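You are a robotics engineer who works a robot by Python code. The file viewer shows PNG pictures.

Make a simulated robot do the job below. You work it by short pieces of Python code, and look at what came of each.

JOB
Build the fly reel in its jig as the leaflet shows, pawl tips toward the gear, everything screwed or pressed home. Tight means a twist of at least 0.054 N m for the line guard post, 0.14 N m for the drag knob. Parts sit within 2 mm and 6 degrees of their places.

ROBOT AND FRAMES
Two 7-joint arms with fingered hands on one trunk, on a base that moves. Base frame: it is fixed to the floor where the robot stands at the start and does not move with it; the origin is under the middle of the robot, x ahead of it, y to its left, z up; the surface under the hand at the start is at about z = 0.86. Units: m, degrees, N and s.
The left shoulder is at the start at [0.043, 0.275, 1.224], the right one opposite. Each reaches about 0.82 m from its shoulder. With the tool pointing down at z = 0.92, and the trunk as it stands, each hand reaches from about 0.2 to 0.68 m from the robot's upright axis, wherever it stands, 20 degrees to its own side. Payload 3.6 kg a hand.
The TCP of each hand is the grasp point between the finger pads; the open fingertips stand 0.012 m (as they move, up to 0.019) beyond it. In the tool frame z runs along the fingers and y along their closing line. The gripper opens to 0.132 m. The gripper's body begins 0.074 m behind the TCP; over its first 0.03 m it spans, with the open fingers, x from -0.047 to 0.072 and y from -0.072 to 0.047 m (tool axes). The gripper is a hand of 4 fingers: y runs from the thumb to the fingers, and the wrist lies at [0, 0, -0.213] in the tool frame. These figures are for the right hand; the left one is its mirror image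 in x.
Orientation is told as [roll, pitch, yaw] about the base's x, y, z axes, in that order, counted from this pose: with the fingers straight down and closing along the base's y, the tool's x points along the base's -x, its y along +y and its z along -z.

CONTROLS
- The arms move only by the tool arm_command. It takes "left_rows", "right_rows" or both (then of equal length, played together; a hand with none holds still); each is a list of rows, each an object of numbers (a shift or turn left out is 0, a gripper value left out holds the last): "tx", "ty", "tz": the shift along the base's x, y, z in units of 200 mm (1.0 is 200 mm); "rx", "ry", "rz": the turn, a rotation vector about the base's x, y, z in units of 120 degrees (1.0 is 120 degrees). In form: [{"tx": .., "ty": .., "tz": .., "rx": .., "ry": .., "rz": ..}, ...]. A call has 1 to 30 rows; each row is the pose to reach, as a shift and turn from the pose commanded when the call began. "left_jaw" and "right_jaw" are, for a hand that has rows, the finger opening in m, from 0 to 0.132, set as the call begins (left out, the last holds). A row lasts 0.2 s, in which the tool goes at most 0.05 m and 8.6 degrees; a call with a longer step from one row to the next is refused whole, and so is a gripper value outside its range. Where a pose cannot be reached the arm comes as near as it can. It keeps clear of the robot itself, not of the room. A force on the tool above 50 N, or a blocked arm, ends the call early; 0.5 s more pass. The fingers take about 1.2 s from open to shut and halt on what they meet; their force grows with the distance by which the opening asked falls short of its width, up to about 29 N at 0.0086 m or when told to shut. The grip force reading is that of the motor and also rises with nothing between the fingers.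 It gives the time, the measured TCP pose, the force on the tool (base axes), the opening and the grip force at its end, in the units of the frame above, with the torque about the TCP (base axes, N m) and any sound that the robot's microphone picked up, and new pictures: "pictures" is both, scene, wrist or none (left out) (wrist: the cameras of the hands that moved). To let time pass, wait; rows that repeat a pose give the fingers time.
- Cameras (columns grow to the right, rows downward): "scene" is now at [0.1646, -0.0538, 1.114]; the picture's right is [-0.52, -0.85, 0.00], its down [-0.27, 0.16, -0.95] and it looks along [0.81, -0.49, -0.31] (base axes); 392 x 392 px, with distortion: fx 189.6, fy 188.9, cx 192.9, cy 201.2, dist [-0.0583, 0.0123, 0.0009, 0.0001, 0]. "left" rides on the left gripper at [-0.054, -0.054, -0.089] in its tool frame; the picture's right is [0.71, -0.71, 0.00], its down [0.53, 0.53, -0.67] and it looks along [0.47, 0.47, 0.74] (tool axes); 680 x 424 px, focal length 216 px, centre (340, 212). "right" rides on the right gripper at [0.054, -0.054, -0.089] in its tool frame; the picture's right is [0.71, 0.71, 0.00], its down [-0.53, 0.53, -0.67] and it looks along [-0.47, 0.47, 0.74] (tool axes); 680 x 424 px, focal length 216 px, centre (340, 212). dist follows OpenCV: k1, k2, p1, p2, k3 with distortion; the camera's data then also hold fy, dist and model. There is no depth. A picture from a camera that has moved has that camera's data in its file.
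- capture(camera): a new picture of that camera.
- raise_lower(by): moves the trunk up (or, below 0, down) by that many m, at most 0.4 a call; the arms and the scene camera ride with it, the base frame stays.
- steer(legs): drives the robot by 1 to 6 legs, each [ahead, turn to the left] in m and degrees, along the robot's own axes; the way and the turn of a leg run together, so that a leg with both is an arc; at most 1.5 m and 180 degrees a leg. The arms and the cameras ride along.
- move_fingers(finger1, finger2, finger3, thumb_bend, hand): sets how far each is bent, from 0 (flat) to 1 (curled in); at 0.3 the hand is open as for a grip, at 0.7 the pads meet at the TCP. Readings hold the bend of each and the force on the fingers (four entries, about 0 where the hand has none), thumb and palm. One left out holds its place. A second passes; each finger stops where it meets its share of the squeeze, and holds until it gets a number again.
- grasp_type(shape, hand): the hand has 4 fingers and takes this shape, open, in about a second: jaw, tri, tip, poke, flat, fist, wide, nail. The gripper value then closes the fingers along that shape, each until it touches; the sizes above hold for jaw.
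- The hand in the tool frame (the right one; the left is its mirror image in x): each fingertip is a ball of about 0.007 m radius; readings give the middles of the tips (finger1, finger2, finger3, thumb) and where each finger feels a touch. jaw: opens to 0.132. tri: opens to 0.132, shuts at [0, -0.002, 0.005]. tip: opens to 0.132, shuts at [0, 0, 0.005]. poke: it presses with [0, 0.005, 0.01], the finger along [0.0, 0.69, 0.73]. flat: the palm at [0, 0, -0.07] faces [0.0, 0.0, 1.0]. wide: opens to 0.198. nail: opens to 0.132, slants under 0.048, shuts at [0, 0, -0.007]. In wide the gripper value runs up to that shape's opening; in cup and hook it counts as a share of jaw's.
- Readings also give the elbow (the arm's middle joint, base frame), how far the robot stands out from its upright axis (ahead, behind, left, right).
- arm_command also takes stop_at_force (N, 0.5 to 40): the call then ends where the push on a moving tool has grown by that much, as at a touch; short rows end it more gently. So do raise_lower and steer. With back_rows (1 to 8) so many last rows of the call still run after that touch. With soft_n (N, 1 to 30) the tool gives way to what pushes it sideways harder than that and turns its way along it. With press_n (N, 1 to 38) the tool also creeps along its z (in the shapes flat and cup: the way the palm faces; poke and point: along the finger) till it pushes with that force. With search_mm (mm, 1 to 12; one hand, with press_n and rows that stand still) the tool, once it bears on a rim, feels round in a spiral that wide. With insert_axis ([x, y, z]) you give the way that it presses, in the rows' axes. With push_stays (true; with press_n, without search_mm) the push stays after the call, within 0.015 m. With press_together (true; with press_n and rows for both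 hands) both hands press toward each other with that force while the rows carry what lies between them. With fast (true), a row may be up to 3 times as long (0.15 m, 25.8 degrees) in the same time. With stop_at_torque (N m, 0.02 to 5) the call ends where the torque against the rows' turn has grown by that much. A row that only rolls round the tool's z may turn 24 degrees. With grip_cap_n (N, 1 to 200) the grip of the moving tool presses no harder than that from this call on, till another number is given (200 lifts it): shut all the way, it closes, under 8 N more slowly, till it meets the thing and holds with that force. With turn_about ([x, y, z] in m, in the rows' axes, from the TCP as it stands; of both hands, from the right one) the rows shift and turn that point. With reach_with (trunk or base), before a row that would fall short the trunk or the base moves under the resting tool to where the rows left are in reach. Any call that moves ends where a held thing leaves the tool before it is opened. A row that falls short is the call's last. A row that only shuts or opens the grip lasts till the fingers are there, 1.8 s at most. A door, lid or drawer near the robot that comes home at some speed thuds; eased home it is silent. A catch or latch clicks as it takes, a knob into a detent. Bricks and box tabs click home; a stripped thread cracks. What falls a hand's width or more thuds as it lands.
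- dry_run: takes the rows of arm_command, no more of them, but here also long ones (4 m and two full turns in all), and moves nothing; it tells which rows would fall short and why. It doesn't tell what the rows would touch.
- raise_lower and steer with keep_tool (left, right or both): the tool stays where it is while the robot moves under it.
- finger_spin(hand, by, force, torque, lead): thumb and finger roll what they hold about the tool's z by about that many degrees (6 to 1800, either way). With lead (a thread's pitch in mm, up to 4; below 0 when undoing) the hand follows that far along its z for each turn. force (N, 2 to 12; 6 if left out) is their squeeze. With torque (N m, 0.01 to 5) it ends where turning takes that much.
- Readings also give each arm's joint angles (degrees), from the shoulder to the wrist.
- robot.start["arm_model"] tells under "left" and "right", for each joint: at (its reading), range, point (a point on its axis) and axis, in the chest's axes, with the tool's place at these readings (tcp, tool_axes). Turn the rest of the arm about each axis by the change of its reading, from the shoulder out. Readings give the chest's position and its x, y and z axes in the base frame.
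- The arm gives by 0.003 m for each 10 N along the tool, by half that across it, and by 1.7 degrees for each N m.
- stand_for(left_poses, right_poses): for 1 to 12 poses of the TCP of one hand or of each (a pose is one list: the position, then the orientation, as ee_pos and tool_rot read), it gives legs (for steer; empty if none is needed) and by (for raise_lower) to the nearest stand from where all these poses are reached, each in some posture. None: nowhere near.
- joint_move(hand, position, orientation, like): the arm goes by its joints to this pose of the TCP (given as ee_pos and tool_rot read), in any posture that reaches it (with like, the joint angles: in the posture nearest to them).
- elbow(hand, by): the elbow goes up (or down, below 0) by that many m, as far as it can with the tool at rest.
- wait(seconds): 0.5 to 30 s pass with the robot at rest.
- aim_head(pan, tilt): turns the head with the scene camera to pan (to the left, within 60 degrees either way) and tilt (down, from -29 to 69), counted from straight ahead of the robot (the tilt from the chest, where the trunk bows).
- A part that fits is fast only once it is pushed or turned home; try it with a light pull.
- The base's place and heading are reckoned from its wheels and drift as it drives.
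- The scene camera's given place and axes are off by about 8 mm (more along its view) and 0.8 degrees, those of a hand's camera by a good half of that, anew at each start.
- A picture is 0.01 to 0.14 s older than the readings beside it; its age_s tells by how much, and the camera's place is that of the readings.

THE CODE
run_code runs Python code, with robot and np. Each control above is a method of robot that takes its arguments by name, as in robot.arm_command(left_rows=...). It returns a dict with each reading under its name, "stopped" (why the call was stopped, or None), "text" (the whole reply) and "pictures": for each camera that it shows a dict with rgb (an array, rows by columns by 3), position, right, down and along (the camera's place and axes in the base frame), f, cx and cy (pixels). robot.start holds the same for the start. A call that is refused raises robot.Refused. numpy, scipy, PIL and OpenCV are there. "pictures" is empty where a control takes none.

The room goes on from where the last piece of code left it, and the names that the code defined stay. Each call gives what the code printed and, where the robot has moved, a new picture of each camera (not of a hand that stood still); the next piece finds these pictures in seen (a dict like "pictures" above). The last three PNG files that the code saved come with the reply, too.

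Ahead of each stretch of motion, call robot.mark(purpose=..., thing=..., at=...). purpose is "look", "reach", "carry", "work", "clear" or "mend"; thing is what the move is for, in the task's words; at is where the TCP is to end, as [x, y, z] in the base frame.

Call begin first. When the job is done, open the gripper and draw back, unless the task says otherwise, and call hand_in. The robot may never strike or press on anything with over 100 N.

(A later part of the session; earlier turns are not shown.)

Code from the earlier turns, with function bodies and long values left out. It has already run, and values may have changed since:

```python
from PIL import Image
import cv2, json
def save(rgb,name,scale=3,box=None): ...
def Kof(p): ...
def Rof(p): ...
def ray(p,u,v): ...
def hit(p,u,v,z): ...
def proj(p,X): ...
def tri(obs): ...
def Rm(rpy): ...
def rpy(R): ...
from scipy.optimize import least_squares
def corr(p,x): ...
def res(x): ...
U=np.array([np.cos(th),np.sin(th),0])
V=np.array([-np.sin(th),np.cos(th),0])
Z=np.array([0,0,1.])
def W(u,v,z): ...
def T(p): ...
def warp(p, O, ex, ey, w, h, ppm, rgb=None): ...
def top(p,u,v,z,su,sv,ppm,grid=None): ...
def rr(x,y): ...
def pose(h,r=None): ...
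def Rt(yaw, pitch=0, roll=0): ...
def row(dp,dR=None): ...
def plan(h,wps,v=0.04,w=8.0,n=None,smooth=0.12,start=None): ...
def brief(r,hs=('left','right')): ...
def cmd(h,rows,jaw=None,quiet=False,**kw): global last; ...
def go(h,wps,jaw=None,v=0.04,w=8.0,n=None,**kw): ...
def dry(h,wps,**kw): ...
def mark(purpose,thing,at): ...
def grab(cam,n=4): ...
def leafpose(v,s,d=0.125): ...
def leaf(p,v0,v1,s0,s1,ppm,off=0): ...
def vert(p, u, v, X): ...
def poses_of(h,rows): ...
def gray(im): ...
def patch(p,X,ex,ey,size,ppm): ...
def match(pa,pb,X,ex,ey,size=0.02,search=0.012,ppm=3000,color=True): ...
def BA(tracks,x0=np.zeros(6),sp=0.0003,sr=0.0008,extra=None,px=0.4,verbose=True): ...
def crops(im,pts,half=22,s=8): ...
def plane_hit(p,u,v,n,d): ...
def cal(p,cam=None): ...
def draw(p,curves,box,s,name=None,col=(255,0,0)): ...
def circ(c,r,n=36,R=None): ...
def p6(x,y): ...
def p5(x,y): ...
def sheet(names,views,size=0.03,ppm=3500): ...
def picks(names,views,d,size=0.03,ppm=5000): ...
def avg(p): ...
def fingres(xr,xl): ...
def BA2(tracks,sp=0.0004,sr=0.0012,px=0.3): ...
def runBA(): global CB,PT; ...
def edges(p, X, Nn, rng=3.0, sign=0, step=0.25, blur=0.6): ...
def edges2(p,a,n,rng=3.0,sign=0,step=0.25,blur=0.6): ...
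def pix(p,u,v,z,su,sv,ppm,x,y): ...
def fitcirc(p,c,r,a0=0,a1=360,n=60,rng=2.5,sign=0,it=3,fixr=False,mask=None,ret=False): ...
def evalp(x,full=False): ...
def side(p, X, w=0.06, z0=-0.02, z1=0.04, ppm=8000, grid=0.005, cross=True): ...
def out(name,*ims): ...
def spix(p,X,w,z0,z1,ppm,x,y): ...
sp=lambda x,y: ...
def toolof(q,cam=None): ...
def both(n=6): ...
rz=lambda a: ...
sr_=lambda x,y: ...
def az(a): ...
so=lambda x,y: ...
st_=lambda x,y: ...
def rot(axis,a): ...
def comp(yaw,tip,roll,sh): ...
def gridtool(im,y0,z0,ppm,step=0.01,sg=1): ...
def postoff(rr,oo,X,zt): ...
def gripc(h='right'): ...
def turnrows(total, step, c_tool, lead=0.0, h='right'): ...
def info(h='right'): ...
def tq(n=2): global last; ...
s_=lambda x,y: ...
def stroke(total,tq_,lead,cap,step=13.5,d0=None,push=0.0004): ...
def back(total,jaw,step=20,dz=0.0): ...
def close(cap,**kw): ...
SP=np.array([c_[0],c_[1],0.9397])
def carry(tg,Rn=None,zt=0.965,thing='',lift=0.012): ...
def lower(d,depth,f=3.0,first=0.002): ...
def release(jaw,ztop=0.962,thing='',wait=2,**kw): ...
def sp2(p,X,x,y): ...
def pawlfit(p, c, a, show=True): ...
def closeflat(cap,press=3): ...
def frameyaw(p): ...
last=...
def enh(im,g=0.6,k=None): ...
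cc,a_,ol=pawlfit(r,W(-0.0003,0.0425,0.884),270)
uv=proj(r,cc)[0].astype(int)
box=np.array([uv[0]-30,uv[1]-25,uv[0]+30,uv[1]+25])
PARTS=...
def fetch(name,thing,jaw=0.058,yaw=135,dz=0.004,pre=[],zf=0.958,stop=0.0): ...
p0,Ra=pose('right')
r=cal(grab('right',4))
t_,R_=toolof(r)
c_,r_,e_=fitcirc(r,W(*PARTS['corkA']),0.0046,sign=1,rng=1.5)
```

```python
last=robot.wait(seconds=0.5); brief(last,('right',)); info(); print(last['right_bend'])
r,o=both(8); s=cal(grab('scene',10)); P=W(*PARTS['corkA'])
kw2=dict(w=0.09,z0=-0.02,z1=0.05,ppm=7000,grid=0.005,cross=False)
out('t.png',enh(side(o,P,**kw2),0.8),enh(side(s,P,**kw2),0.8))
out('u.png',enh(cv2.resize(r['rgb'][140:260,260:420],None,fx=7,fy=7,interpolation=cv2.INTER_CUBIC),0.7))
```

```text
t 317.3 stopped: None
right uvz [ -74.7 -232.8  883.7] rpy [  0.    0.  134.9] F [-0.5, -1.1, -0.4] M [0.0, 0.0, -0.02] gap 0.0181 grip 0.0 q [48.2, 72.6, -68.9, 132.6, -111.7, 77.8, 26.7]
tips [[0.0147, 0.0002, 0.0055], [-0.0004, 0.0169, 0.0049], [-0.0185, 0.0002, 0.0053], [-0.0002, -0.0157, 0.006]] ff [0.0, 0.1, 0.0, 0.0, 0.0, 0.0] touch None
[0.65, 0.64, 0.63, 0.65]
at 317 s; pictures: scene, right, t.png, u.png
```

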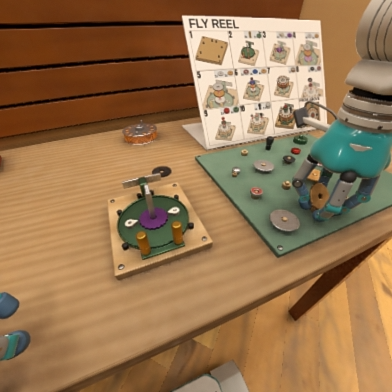

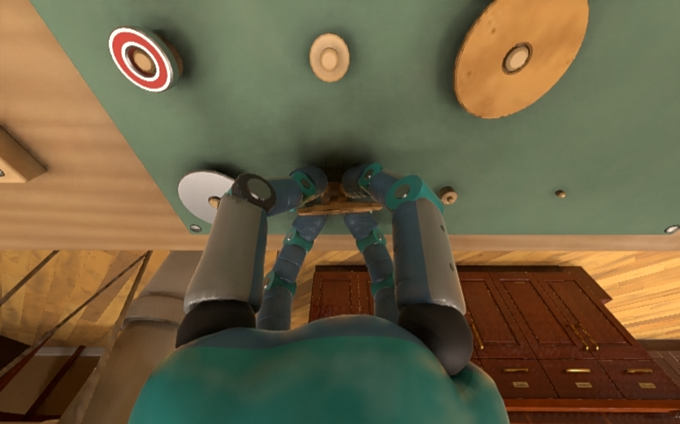

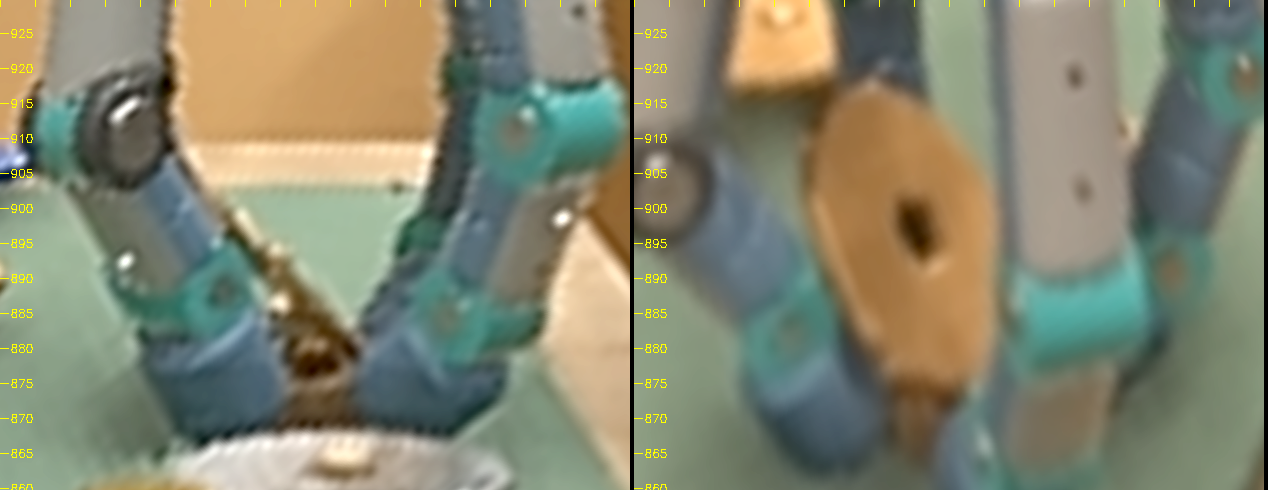

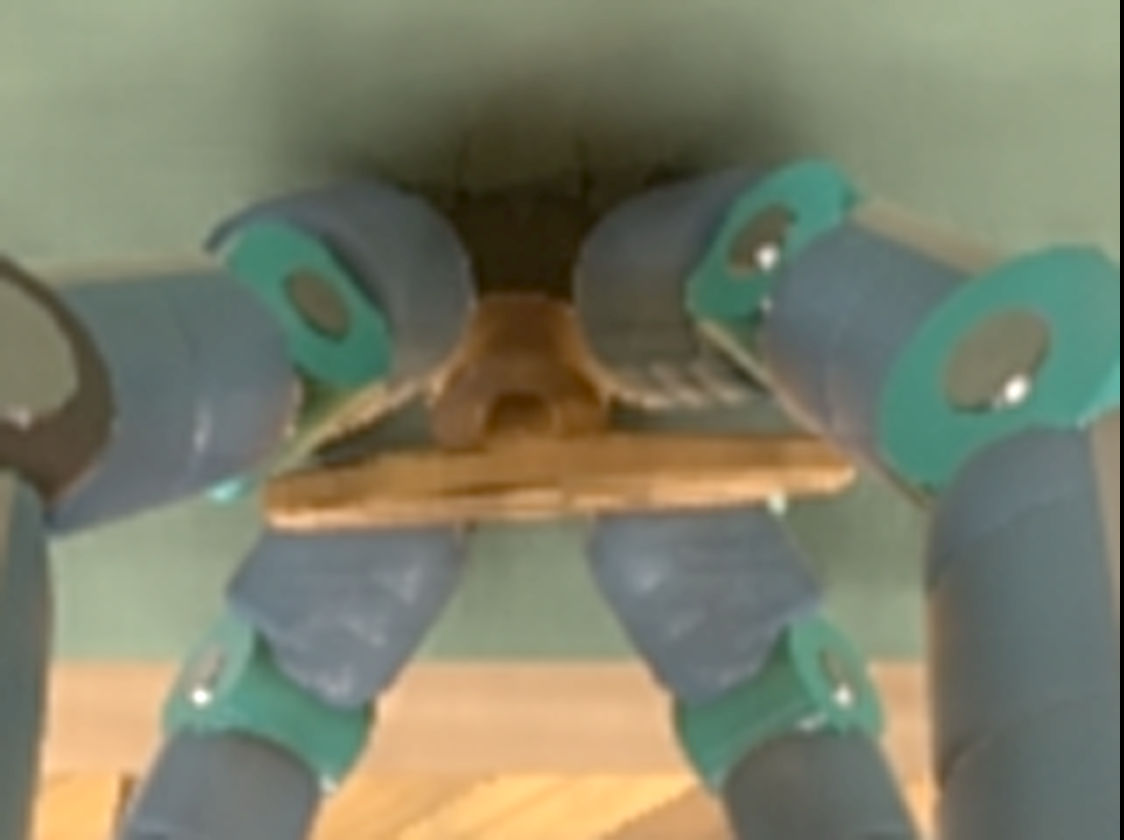

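```python
mark('mend','first cork washer: let it sink back on its peg',pose('right')[0])
cmd('right',[row(0.0005*Z)],jaw=0.029); info()
cmd('right',[row(0*Z)],jaw=0.040); info()
def look3(P,n=6,w=0.09):
    global r,o,s
    r,o=both(n); s=cal(grab('scene',n))
    kw2=dict(w=w,z0=-0.02,z1=0.045,ppm=int(560/w),grid=0.005,cross=False); c=T(P)
    out('t.png',enh(side(o,P,**kw2),0.8),enh(side(s,P,**kw2),0.8),top(r,c[0],c[1],c[2],w,w,int(560/w),0.01))
look3(P)
```

```text
t 318.0 stopped: None
right uvz [ -74.  -233.   884.5] rpy [ -0.1   0.  134.9] F [-1.1, -0.1, -0.6] M [0.03, -0.03, -0.03] gap 0.0294 grip 0.0 q [48.4, 72.6, -68.8, 132.6, -111.5, 77.9, 26.7]
  >> right joints allow a turn about the tool's z of: [150.0, -200.0]
tips [[0.0206, 0.0, 0.0064], [0.0, 0.0215, 0.0048], [-0.0209, 0.0002, 0.0064], [-0.0004, -0.0216, 0.0054]] ff [0.0, 0.1, 0.0, 0.0, 0.0, 0.0] touch None
t 319.0 stopped: None
right uvz [ -74.2 -233.1  884.4] rpy [  0.    0.  134.9] F [0.1, 0.3, -0.4] M [0.03, 0.0, -0.01] gap 0.0399 grip 0.0 q [48.3, 72.6, -68.8, 132.6, -111.5, 77.9, 26.7]
  >> right joints allow a turn about the tool's z of: [150.0, -200.0]
tips [[0.0267, -0.0006, 0.0057], [0.0, 0.0269, 0.0048], [-0.0257, -0.0004, 0.0049], [0.0001, -0.0268, 0.0048]] ff [0.1, 0.0, 0.0, 0.0, 0.1, 0.0] touch None
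at 319 s; pictures: scene, right, t.png
```

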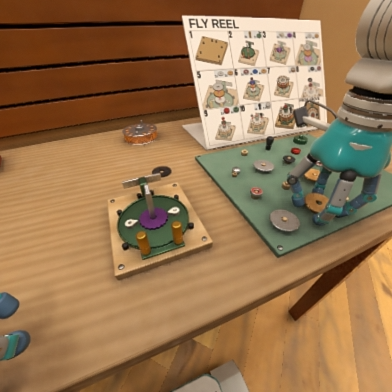

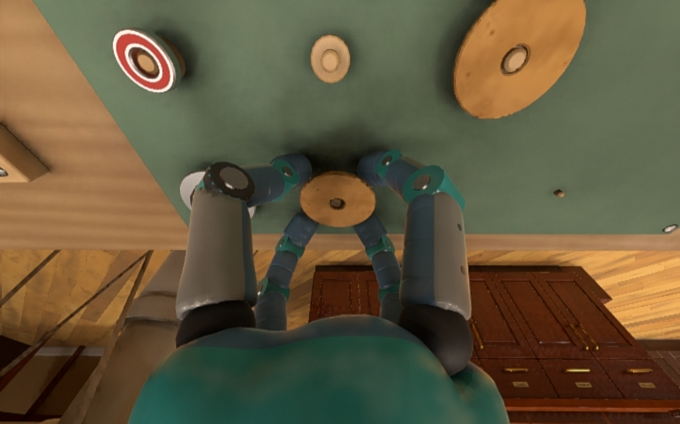

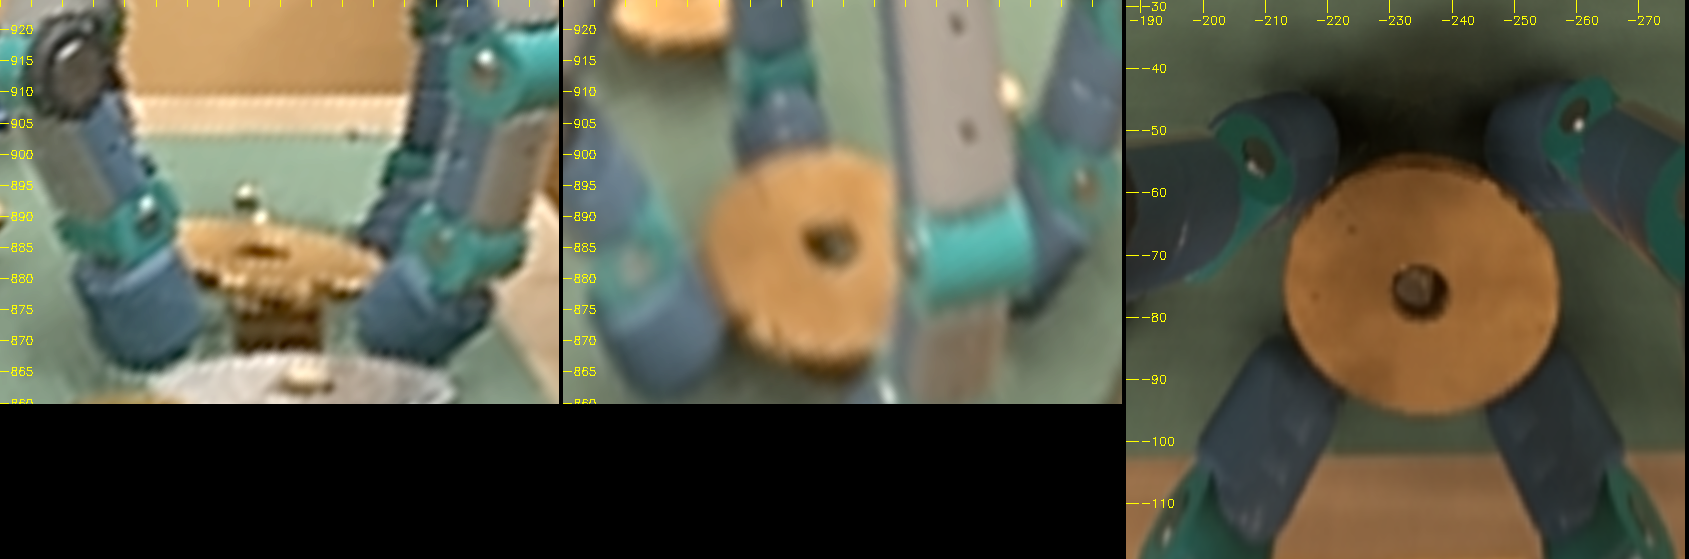

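```python
cmd('right',[row(0.0008*V),row(0.0008*V),row(0.0008*V+0.0008*Z),row(0.0008*V+0.0016*Z)],jaw=0.047); info()
look3(P)
```

```text
t 320.4 stopped: None
right uvz [ -74.1 -230.8  888.3] rpy [ -0.1  -0.1 134.9] F [0.9, 0.8, 0.2] M [-0.03, -0.01, 0.01] gap 0.0465 grip 0.1 q [48.7, 72.4, -68.7, 133.0, -111.2, 78.3, 27.2]
  >> right joints allow a turn about the tool's z of: [150.0, -200.0]
tips [[0.0304, 0.0001, 0.0064], [-0.0002, 0.0298, 0.0046], [-0.0299, 0.0004, 0.0048], [-0.0006, -0.0298, 0.0047]] ff [0.0, 0.1, 0.0, 0.0, 0.0, 0.0] touch None
at 320 s; pictures: scene, right, t.png
```

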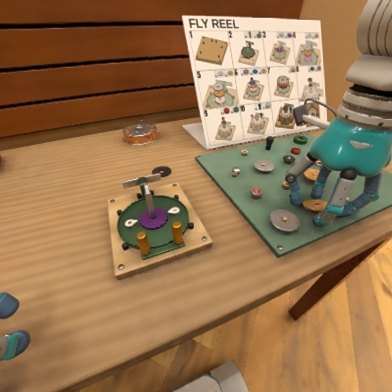

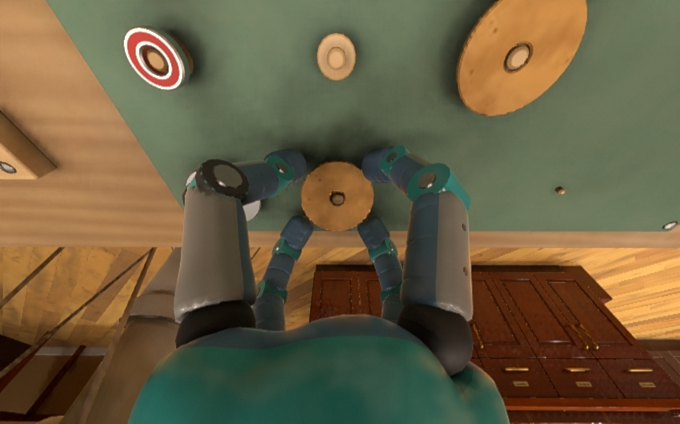

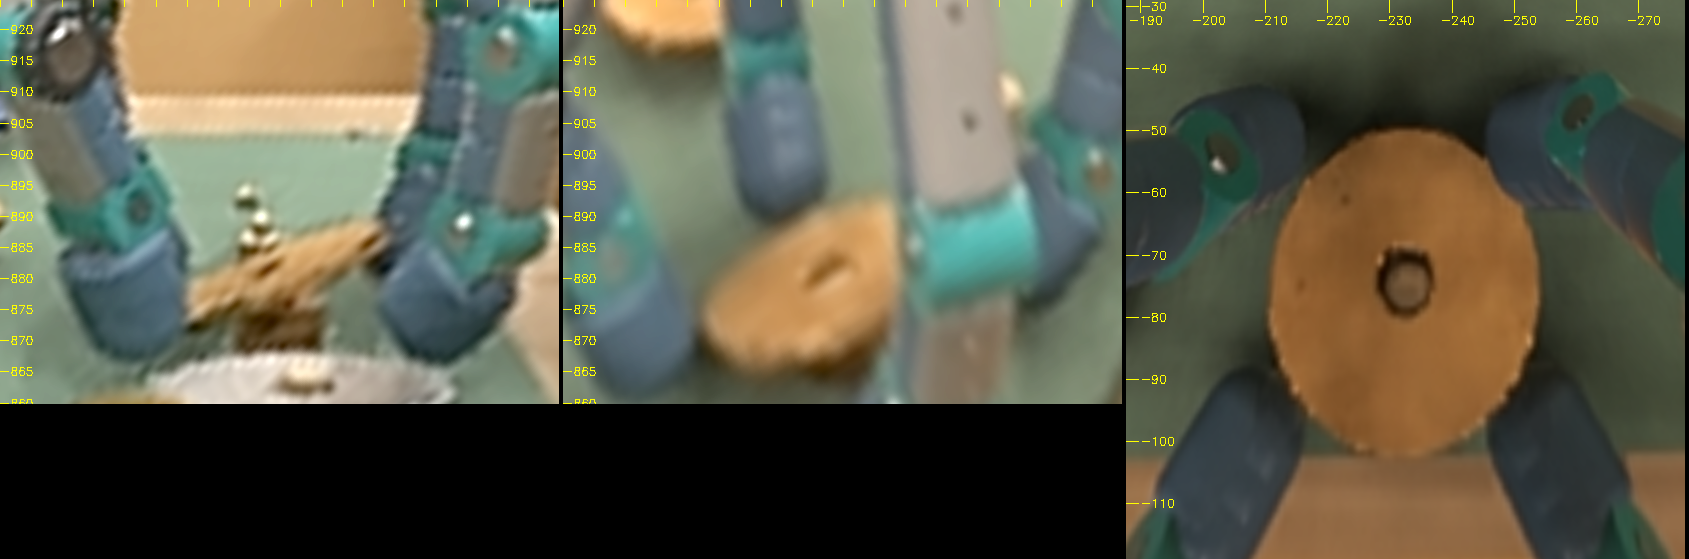

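```python
cmd('right',[row(-0.002*Z-0.0005*V),row(-0.002*Z-0.0005*V-0.002*U),row(-0.002*Z-0.0005*V-0.004*U),row(-0.002*Z-0.0005*V-0.004*U)]); info()
look3(P)
```

```text
t 321.3 stopped: None
right uvz [ -78.5 -231.8  883.7] rpy [  0.    0.  134.9] F [-0.5, 0.3, 0.1] M [0.02, 0.01, 0.0] gap 0.0465 grip 0.2 q [48.0, 72.6, -68.9, 133.6, -112.0, 78.1, 27.6]
  >> right joints allow a turn about the tool's z of: [150.0, -200.0]
tips [[0.0304, 0.0001, 0.0064], [-0.0002, 0.0298, 0.0046], [-0.0299, 0.0004, 0.0048], [-0.0006, -0.0298, 0.0047]] ff [0.1, 0.1, 0.1, 0.1, 0.1, 0.0] touch None
at 321 s; pictures: scene, right, t.png
```

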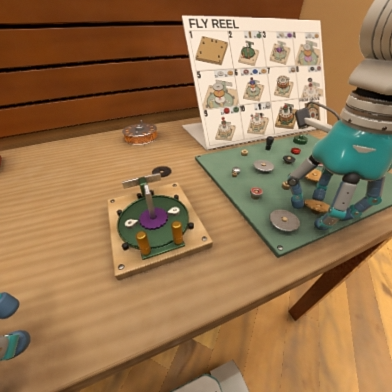

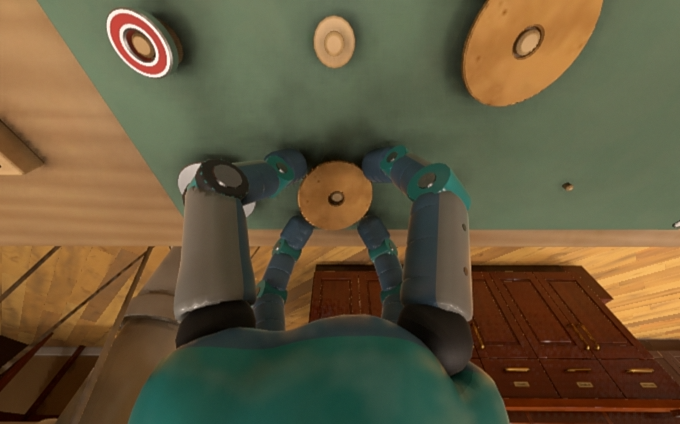

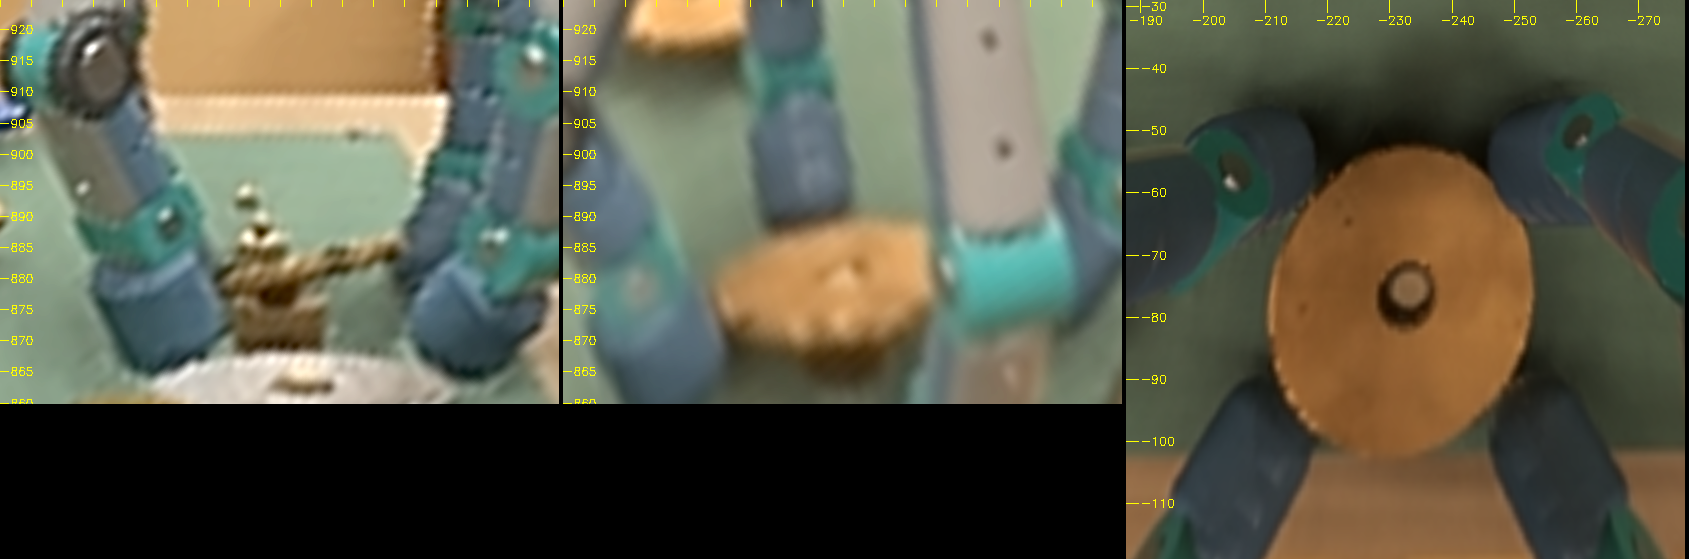

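```python
d=0.0036*U-0.0005*V
cmd('right',[row(d*0.5),row(d),row(d+0.001*Z),row(d+0.0015*Z),row(d+0.0015*Z)],jaw=0.053); info()
look3(P); t_,R_=toolof(r); print('tool',T(t_)*1000)
```

```text
t 322.4 stopped: None
right uvz [ -74.6 -232.3  886.6] rpy [ -0.1   0.  134.9] F [0.2, 0.1, -0.5] M [-0.04, 0.0, 0.0] gap 0.0522 grip 0.1 q [48.4, 72.7, -68.6, 132.9, -111.3, 78.1, 26.9]
  >> right joints allow a turn about the tool's z of: [150.0, -200.0]
tips [[0.0328, -0.0001, 0.0052], [-0.0003, 0.0338, 0.0061], [-0.0333, 0.0001, 0.0048], [-0.0003, -0.0331, 0.0053]] ff [0.0, 0.0, 0.0, 0.0, 0.0, 0.1] touch None
tool [ -74.6214 -233.2786  887.1609]
at 322 s; pictures: scene, right, t.png
```

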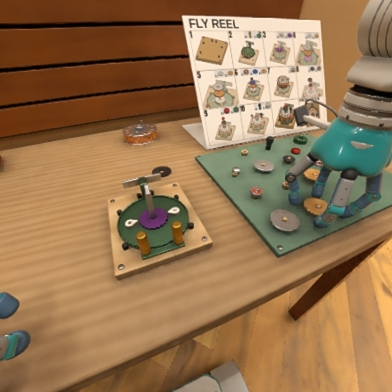

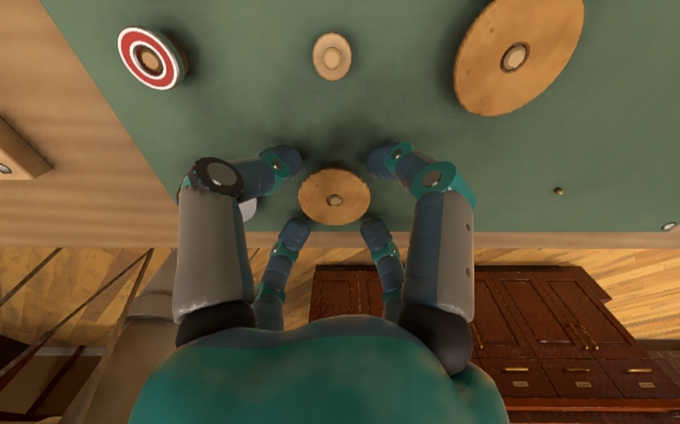

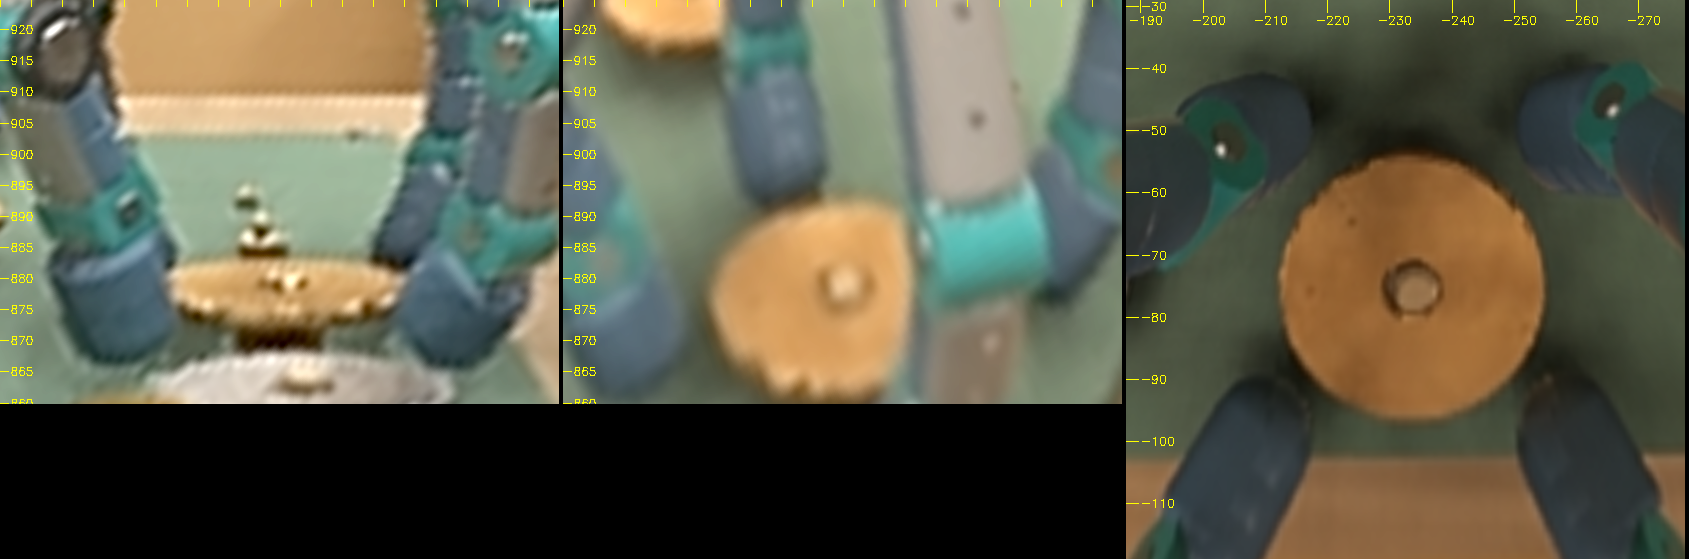

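```python
mark('reach','first cork washer',pose('right')[0])
cmd('right',[row(0*Z)]*2,jaw=0.0385,grip_cap_n=8); info()
look3(P)
```

```text
t 323.7 stopped: None
right uvz [ -74.7 -232.5  886.8] rpy [ -0.1   0.  134.9] F [0.5, -0.2, 0.9] M [0.0, 0.01, -0.01] gap 0.0405 grip 6.9 q [48.4, 72.7, -68.6, 132.9, -111.3, 78.1, 26.8]
  >> right joints allow a turn about the tool's z of: [150.0, -200.0]
tips [[0.0239, -0.0006, 0.0053], [0.001, 0.0254, 0.0041], [-0.0252, 0.0011, 0.0044], [0.0001, -0.0256, 0.0052]] ff [5.5, 5.4, 4.8, 0.0, 4.7, 0.0] touch [[0.0199, -0.0011, 0.0051], [-0.0017, 0.0213, 0.0058], [-0.022, 0.0004, 0.0055], [0.0011, -0.0212, 0.0061]]
at 324 s; pictures: scene, right, t.png
```

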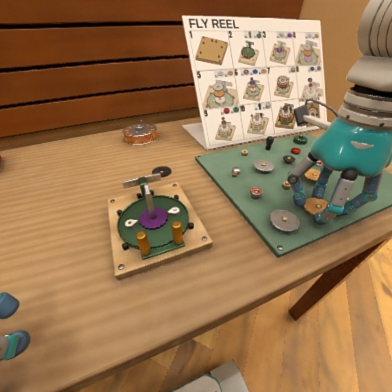

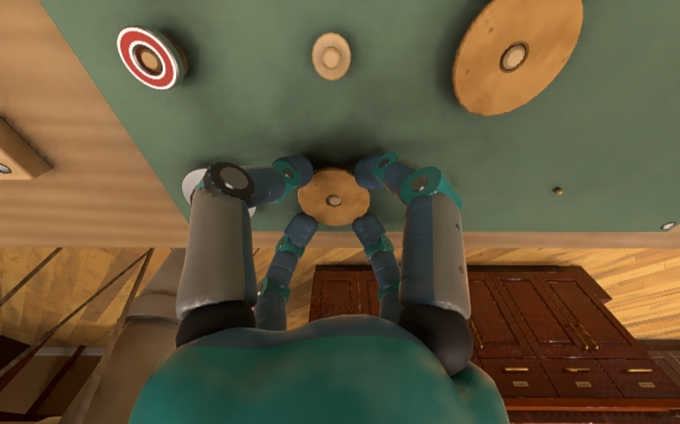

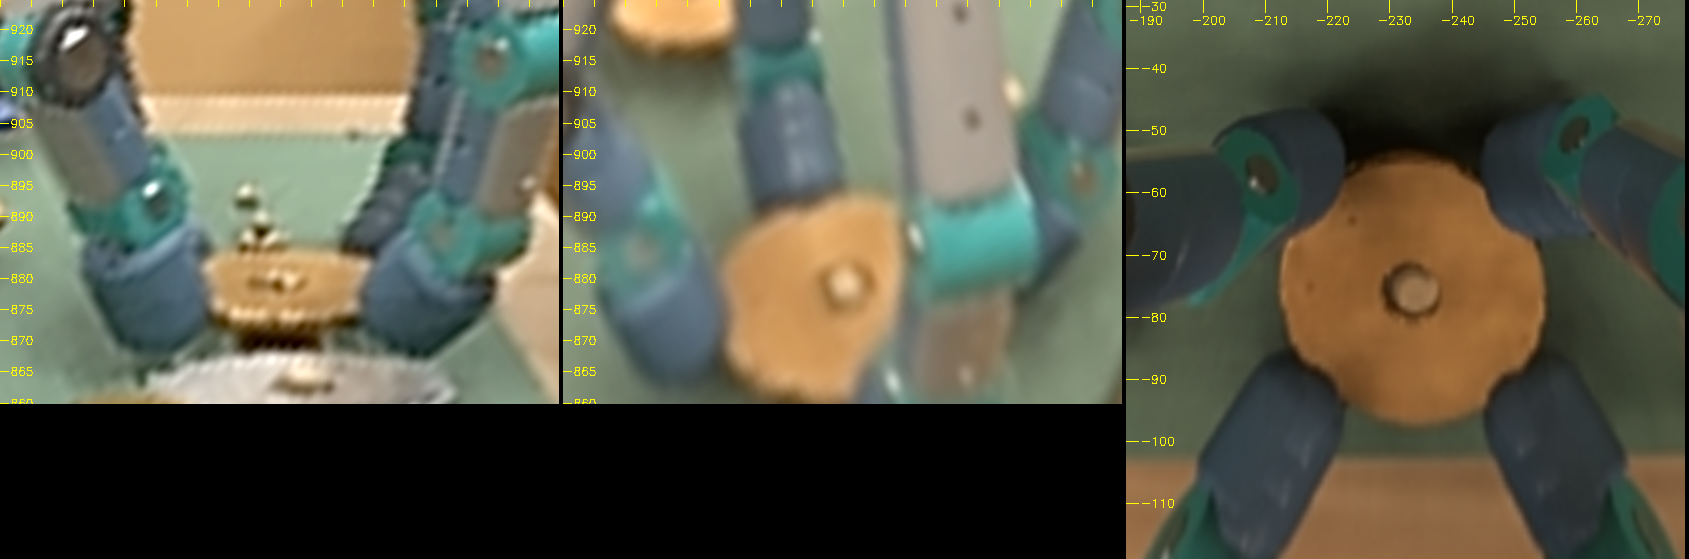

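```python
def inhand(r,zt,rad=0.021,angs=None):
    t_,R_=toolof(r); c0=t_+R_@np.array([0,0,zt])
    c_,r_,e_=fitcirc(r,c0,rad,a0=np.r_[72:109:3,162:199:3,252:289:3] if angs is None else angs,sign=0)
    ct=R_.T@(c_-t_); print('in hand',ct*1000,'r',round(r_*1000,2),'res',round(e_,2)); return ct,r_
ct,r_=inhand(r,0.0071)
def overspindle(ct,thing,ztcp,zt=0.963):
    tg=SP-(Rt(135)@ct)*[1,1,0]; tg[2]=ztcp
    mark('carry',thing,[tg[0],tg[1],0.892])
    p0,Ra=pose('right'); dirn=(tg-p0)*[1,1,0]; L=np.linalg.norm(dirn); dirn/=L
    a=p0+0.010*Z; b=p0+0.025*dirn; b[2]=max(p0[2]+0.045,zt-0.03); c=tg-0.06*dirn; c[2]=zt; d=tg.copy(); d[2]=zt-0.003
    rows=plan('right',[(a,None,0.006),(b,None,0.025),(c,Rt(135)),(d,None,0.022),(tg,None,0.005)],v=0.042); rows+=[rows[-1]]
    cmd('right',rows); info()
overspindle(ct,'first cork washer',0.9535)
r,o=both(6); t_,R_=toolof(r); print('tool',T(t_)*1000)
ct,r_=inhand(r,0.0071); print('disc',T(t_+R_@ct)*1000)
out('t.png',enh(side(o,SP,w=0.07,z0=-0.02,z1=0.03,ppm=12000,grid=0.002),0.8),top(r,0.0004,0.01,0.8795,0.13,0.13,5000,0.01))
```

```text
in hand [-0.4067  0.6267  7.099 ] r 21.14 res 0.14
t 325.1 stopped: stopped in row 5 (right hand): the held thing left the tool; the commanded pose is now the measured one
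right uvz [ -66.9 -206.9  922.7] rpy [ -0.2  -0.1 134.8] F [0.0, -0.6, -0.1] M [0.04, -0.06, -0.02] gap 0.038 grip 0.0 q [54.7, 69.6, -66.9, 134.0, -105.6, 83.0, 30.9]
  >> right joints allow a turn about the tool's z of: [150.0, -200.0]
  >> stopped in row 5 (right hand): the held thing left the tool; the commanded pose is now the measured one
tips [[0.027, 0.0004, 0.0051], [0.0, 0.0257, 0.005], [-0.0261, -0.0001, 0.0048], [0.0001, -0.0256, 0.0052]] ff [0.0, 0.0, 0.1, 0.0, 0.1, 0.0] touch None
tool [ -66.9904 -206.5339  923.2665]
in hand [-0.6166 -0.3729  7.1021] r 20.61 res 0.22
disc [ -67.1483 -205.8091  916.1665]
at 325 s; pictures: scene, right, t.png
```

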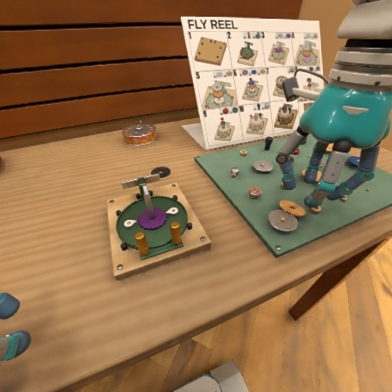

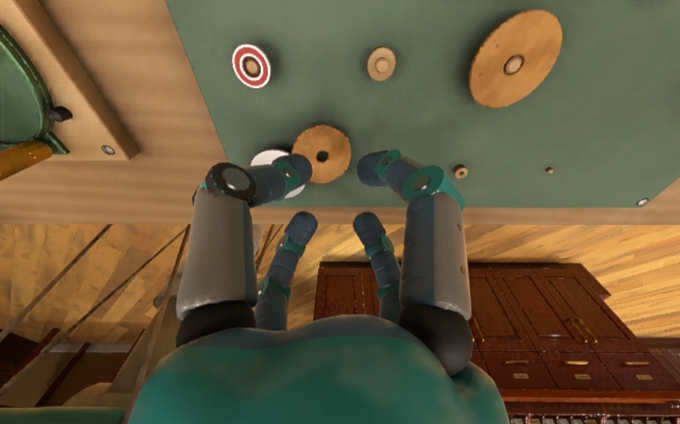

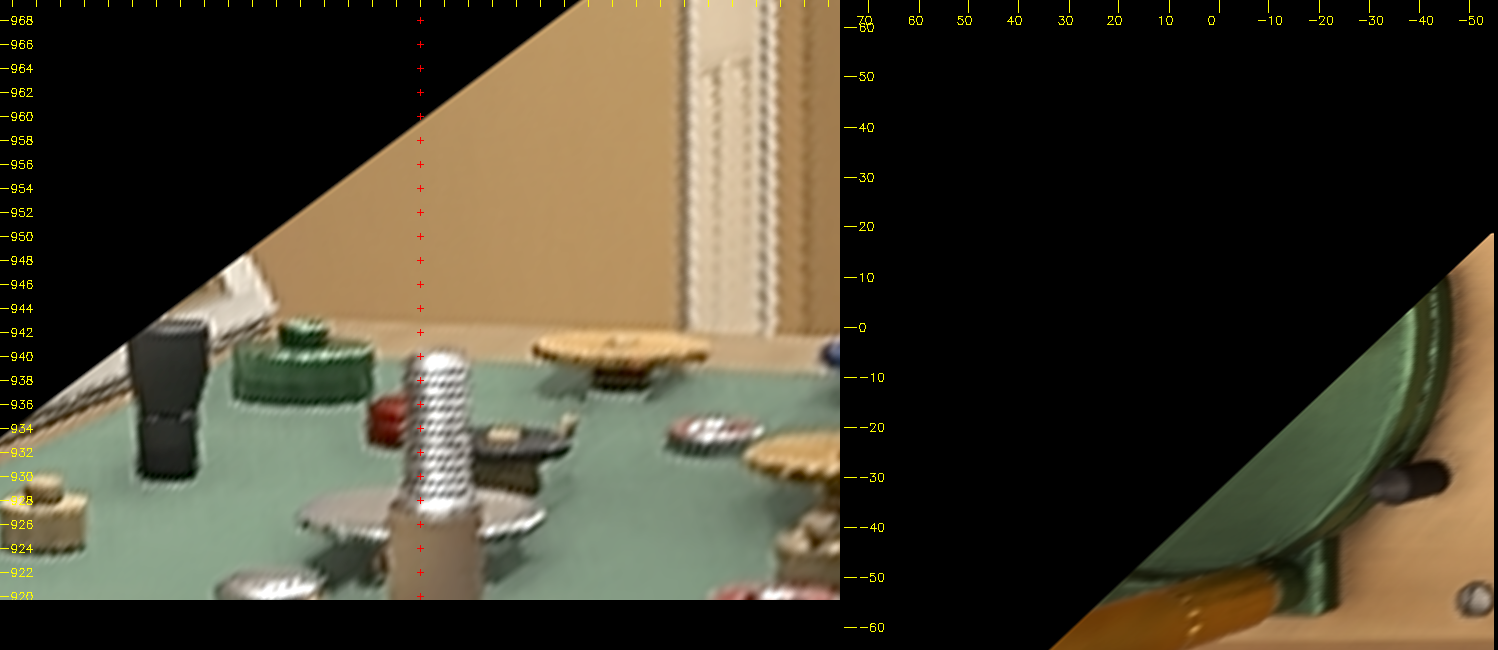

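```python
r,o=both(8); s=cal(grab('scene',10)); P=W(-0.068,-0.19,0.877)
kw2=dict(w=0.11,z0=-0.02,z1=0.02,ppm=7000,grid=0.005,cross=False)
out('t.png',enh(side(o,P,**kw2),0.8),enh(side(s,P,**kw2),0.8))
out('u.png',top(r,-0.06,-0.19,0.877,0.13,0.15,7000,0.01))
Image.fromarray(o['rgb']).resize((1360,848),Image.BICUBIC).save('o.png')
```

```text
at 325 s; pictures: t.png, u.png, o.png
```

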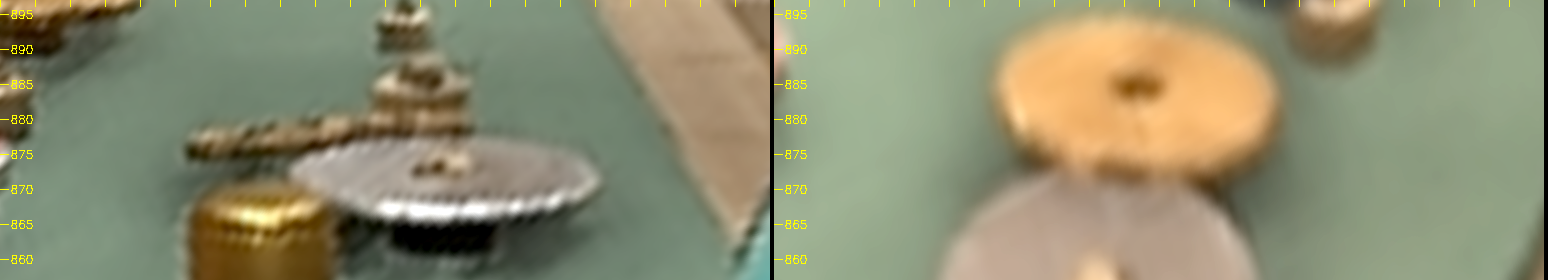

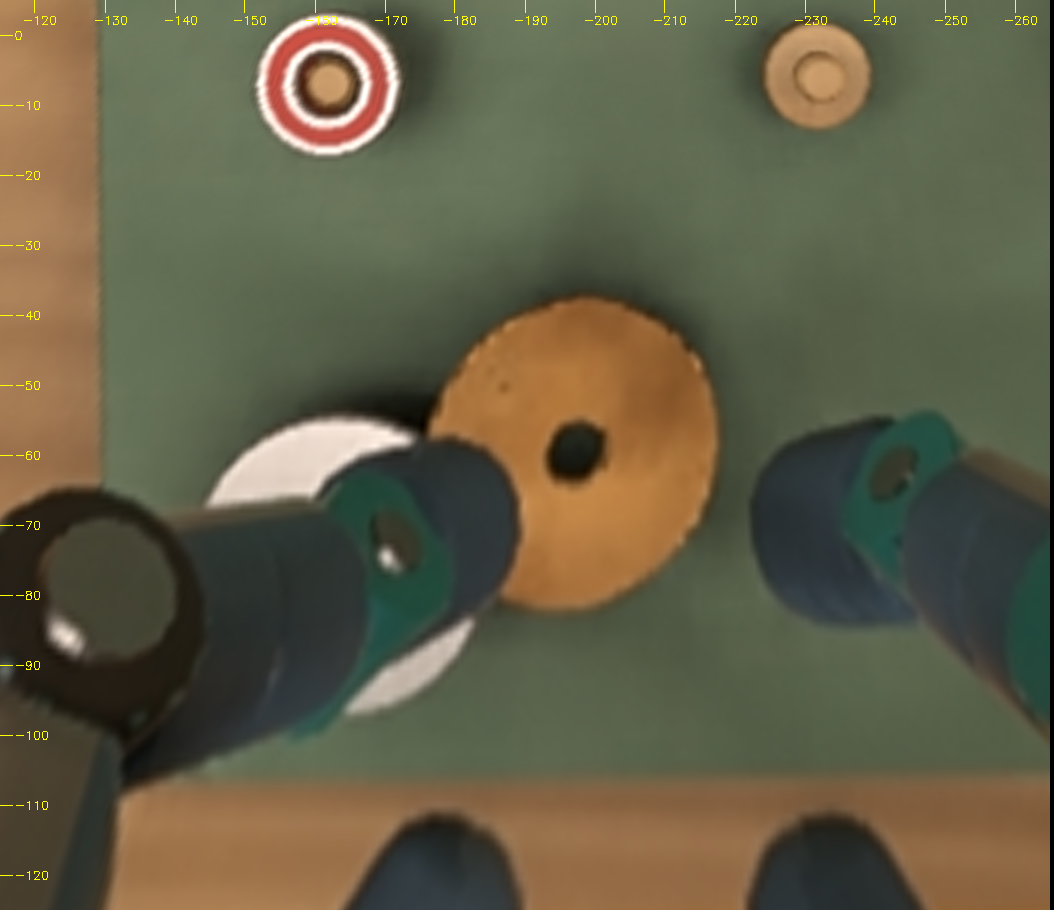

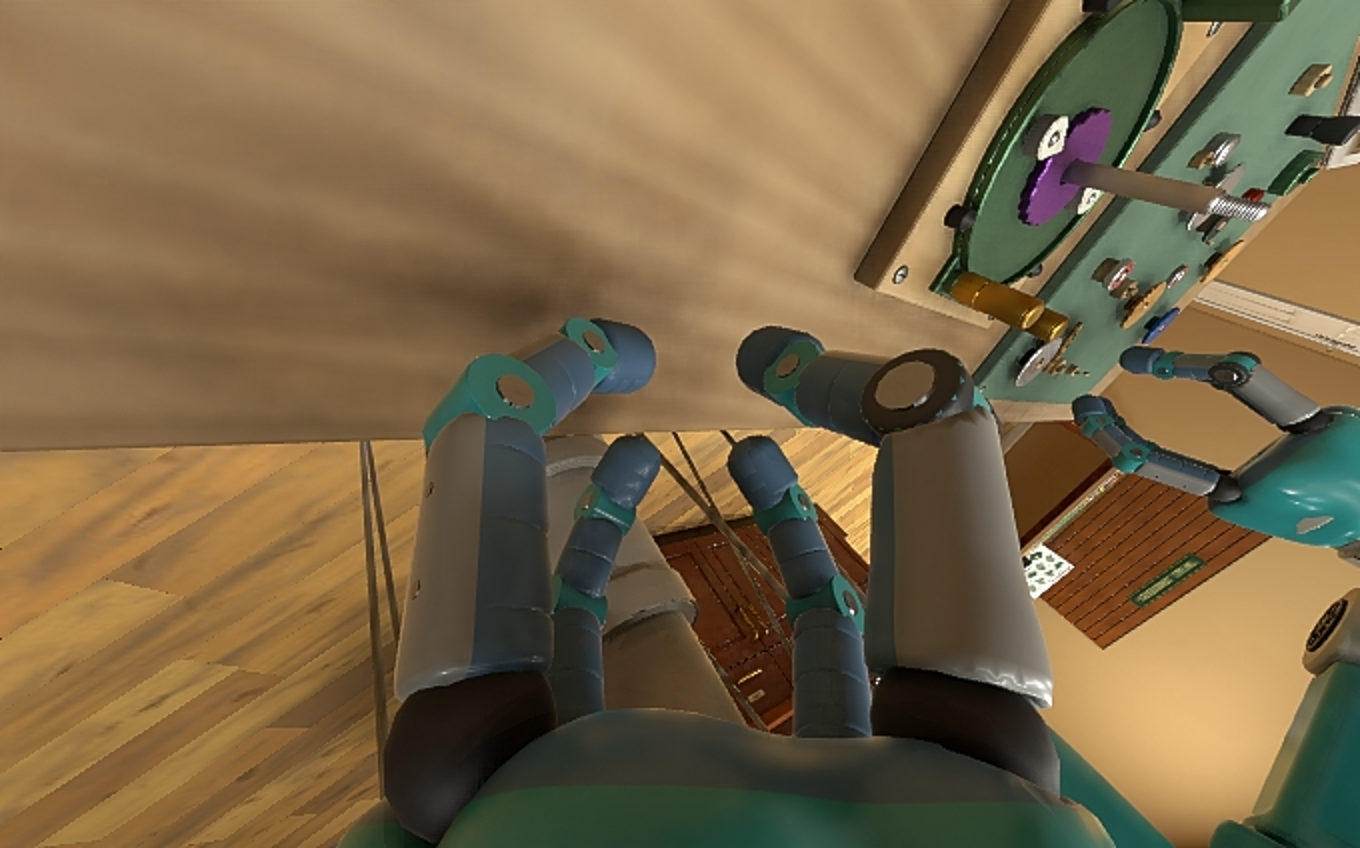

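```python
def fit3(ps,c,rad,tilt=(0,0),masks=None,it=5,fixz=False,sg=None):
    # circle in space: centre, slopes along U and V
    an=np.radians(np.arange(0,360,5))
    def model(x):
        n=Z-x[3]*U-x[4]*V; n/=np.linalg.norm(n); e1=np.cross(V,n); e1/=np.linalg.norm(e1); e2=np.cross(n,e1)
        Nn=np.outer(np.cos(an),e1)+np.outer(np.sin(an),e2); return c+(x[0]*U+x[1]*V+x[2]*Z)*1e-3+rad*Nn,Nn
    x=np.array([0,0,0,*tilt],float)
    for i in range(it):
        X,Nn=model(x); obs=[]
        for k,p in enumerate(ps):
            q_,n_,g=edges(p,X,Nn,2.5 if i<it-2 else 1.5,-1 if sg is None else sg); ok=g>0.35*np.percentile(g,70)
            if masks and masks[k] is not None: ok&=masks[k](np.degrees(an))
            obs.append((p,q_,n_,ok))
        f=lambda y:np.concatenate([((proj(p,model(y)[0])-q_)*n_).sum(1)[ok] for p,q_,n_,ok in obs]+[[y[2]*(10 if fixz else 0.02)]])
        o_=least_squares(f,x,loss='cauchy',f_scale=0.25); x=o_.x
    cc=c+(x[0]*U+x[1]*V+x[2]*Z)*1e-3
    print('centre',T(cc)*1000,'tilt',round(np.degrees(np.arctan(np.hypot(x[3],x[4]))),1),'high az',round(np.degrees(np.arctan2(x[4],x[3]))%360),'res',round(np.median(abs(o_.fun)),2))
    return cc,x[3:],model(x)[0]
ck,sl,ol=fit3([r],W(-0.0595,-0.197,0.877),0.021,(-0.1,0.25),[lambda a:(a<80)|(a>160)])
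uv=proj(r,ck)[0].astype(int); box=np.array([uv[0]-50,uv[1]-45,uv[0]+50,uv[1]+45]); out('t.png',draw(r,[ol],box,8))
mark('mend','first cork washer: pick it up again with the nails',ck)
last=robot.grasp_type(shape='nail',hand='right'); brief(last,('right',)); info()
tg=ck.copy(); tg[2]=0.897
rows=plan('right',[(tg+0.02*Z,Rt(101)),(tg,None,0.008)],w=7); rows.append(rows[-1])
cmd('right',rows,jaw=0.048); info()
r,o=both(8); s=cal(grab('scene',10)); P=W(-0.06,-0.197,0.877)
kw2=dict(w=0.12,z0=-0.015,z1=0.06,ppm=6500,grid=0.005,cross=False)
out('u.png',enh(side(o,P,**kw2),0.8),enh(side(s,P,**kw2),0.8))
out('v.png',enh(cv2.resize(r['rgb'][110:290,220:460],None,fx=6,fy=6,interpolation=cv2.INTER_CUBIC),0.7))
```

```text
centre [ -59.2857 -197.3345  877.6348] tilt 15.0 high az 106 res 0.15
t 326.0 stopped: None
right uvz [ -66.7 -208.1  922.3] rpy [  0.    0.  134.9] F [1.1, 0.9, -0.9] M [0.02, -0.01, -0.03] gap 0.1258 grip 0.0 q [54.8, 69.7, -66.9, 134.0, -105.5, 83.0, 30.9]
tips [[0.0922, 0.0007, -0.007], [-0.0002, 0.0689, 0.0064], [-0.092, 0.0003, -0.0063], [0.0003, -0.0706, 0.0058]] ff [0.0, 0.0, 0.0, 0.0, 0.1, 0.0] touch None
t 328.4 stopped: None
right uvz [ -59.9 -194.6  898.5] rpy [  0.   0. 101.] F [0.0, -0.1, -0.1] M [-0.01, 0.01, 0.01] gap 0.0491 grip 0.1 q [50.4, 64.7, -65.7, 130.7, -110.3, 84.5, 64.5]
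  >> right joints allow a turn about the tool's z of: [120.0, -240.0]
tips [[0.0947, -0.0004, -0.0084], [-0.0003, 0.0295, -0.0067], [-0.0934, -0.0001, -0.0062], [-0.0001, -0.0322, -0.0046]] ff [0.1, 0.1, 0.1, 0.0, 0.0, 0.0] touch None
at 328 s; pictures: scene, right, t.png, u.png, v.png
```

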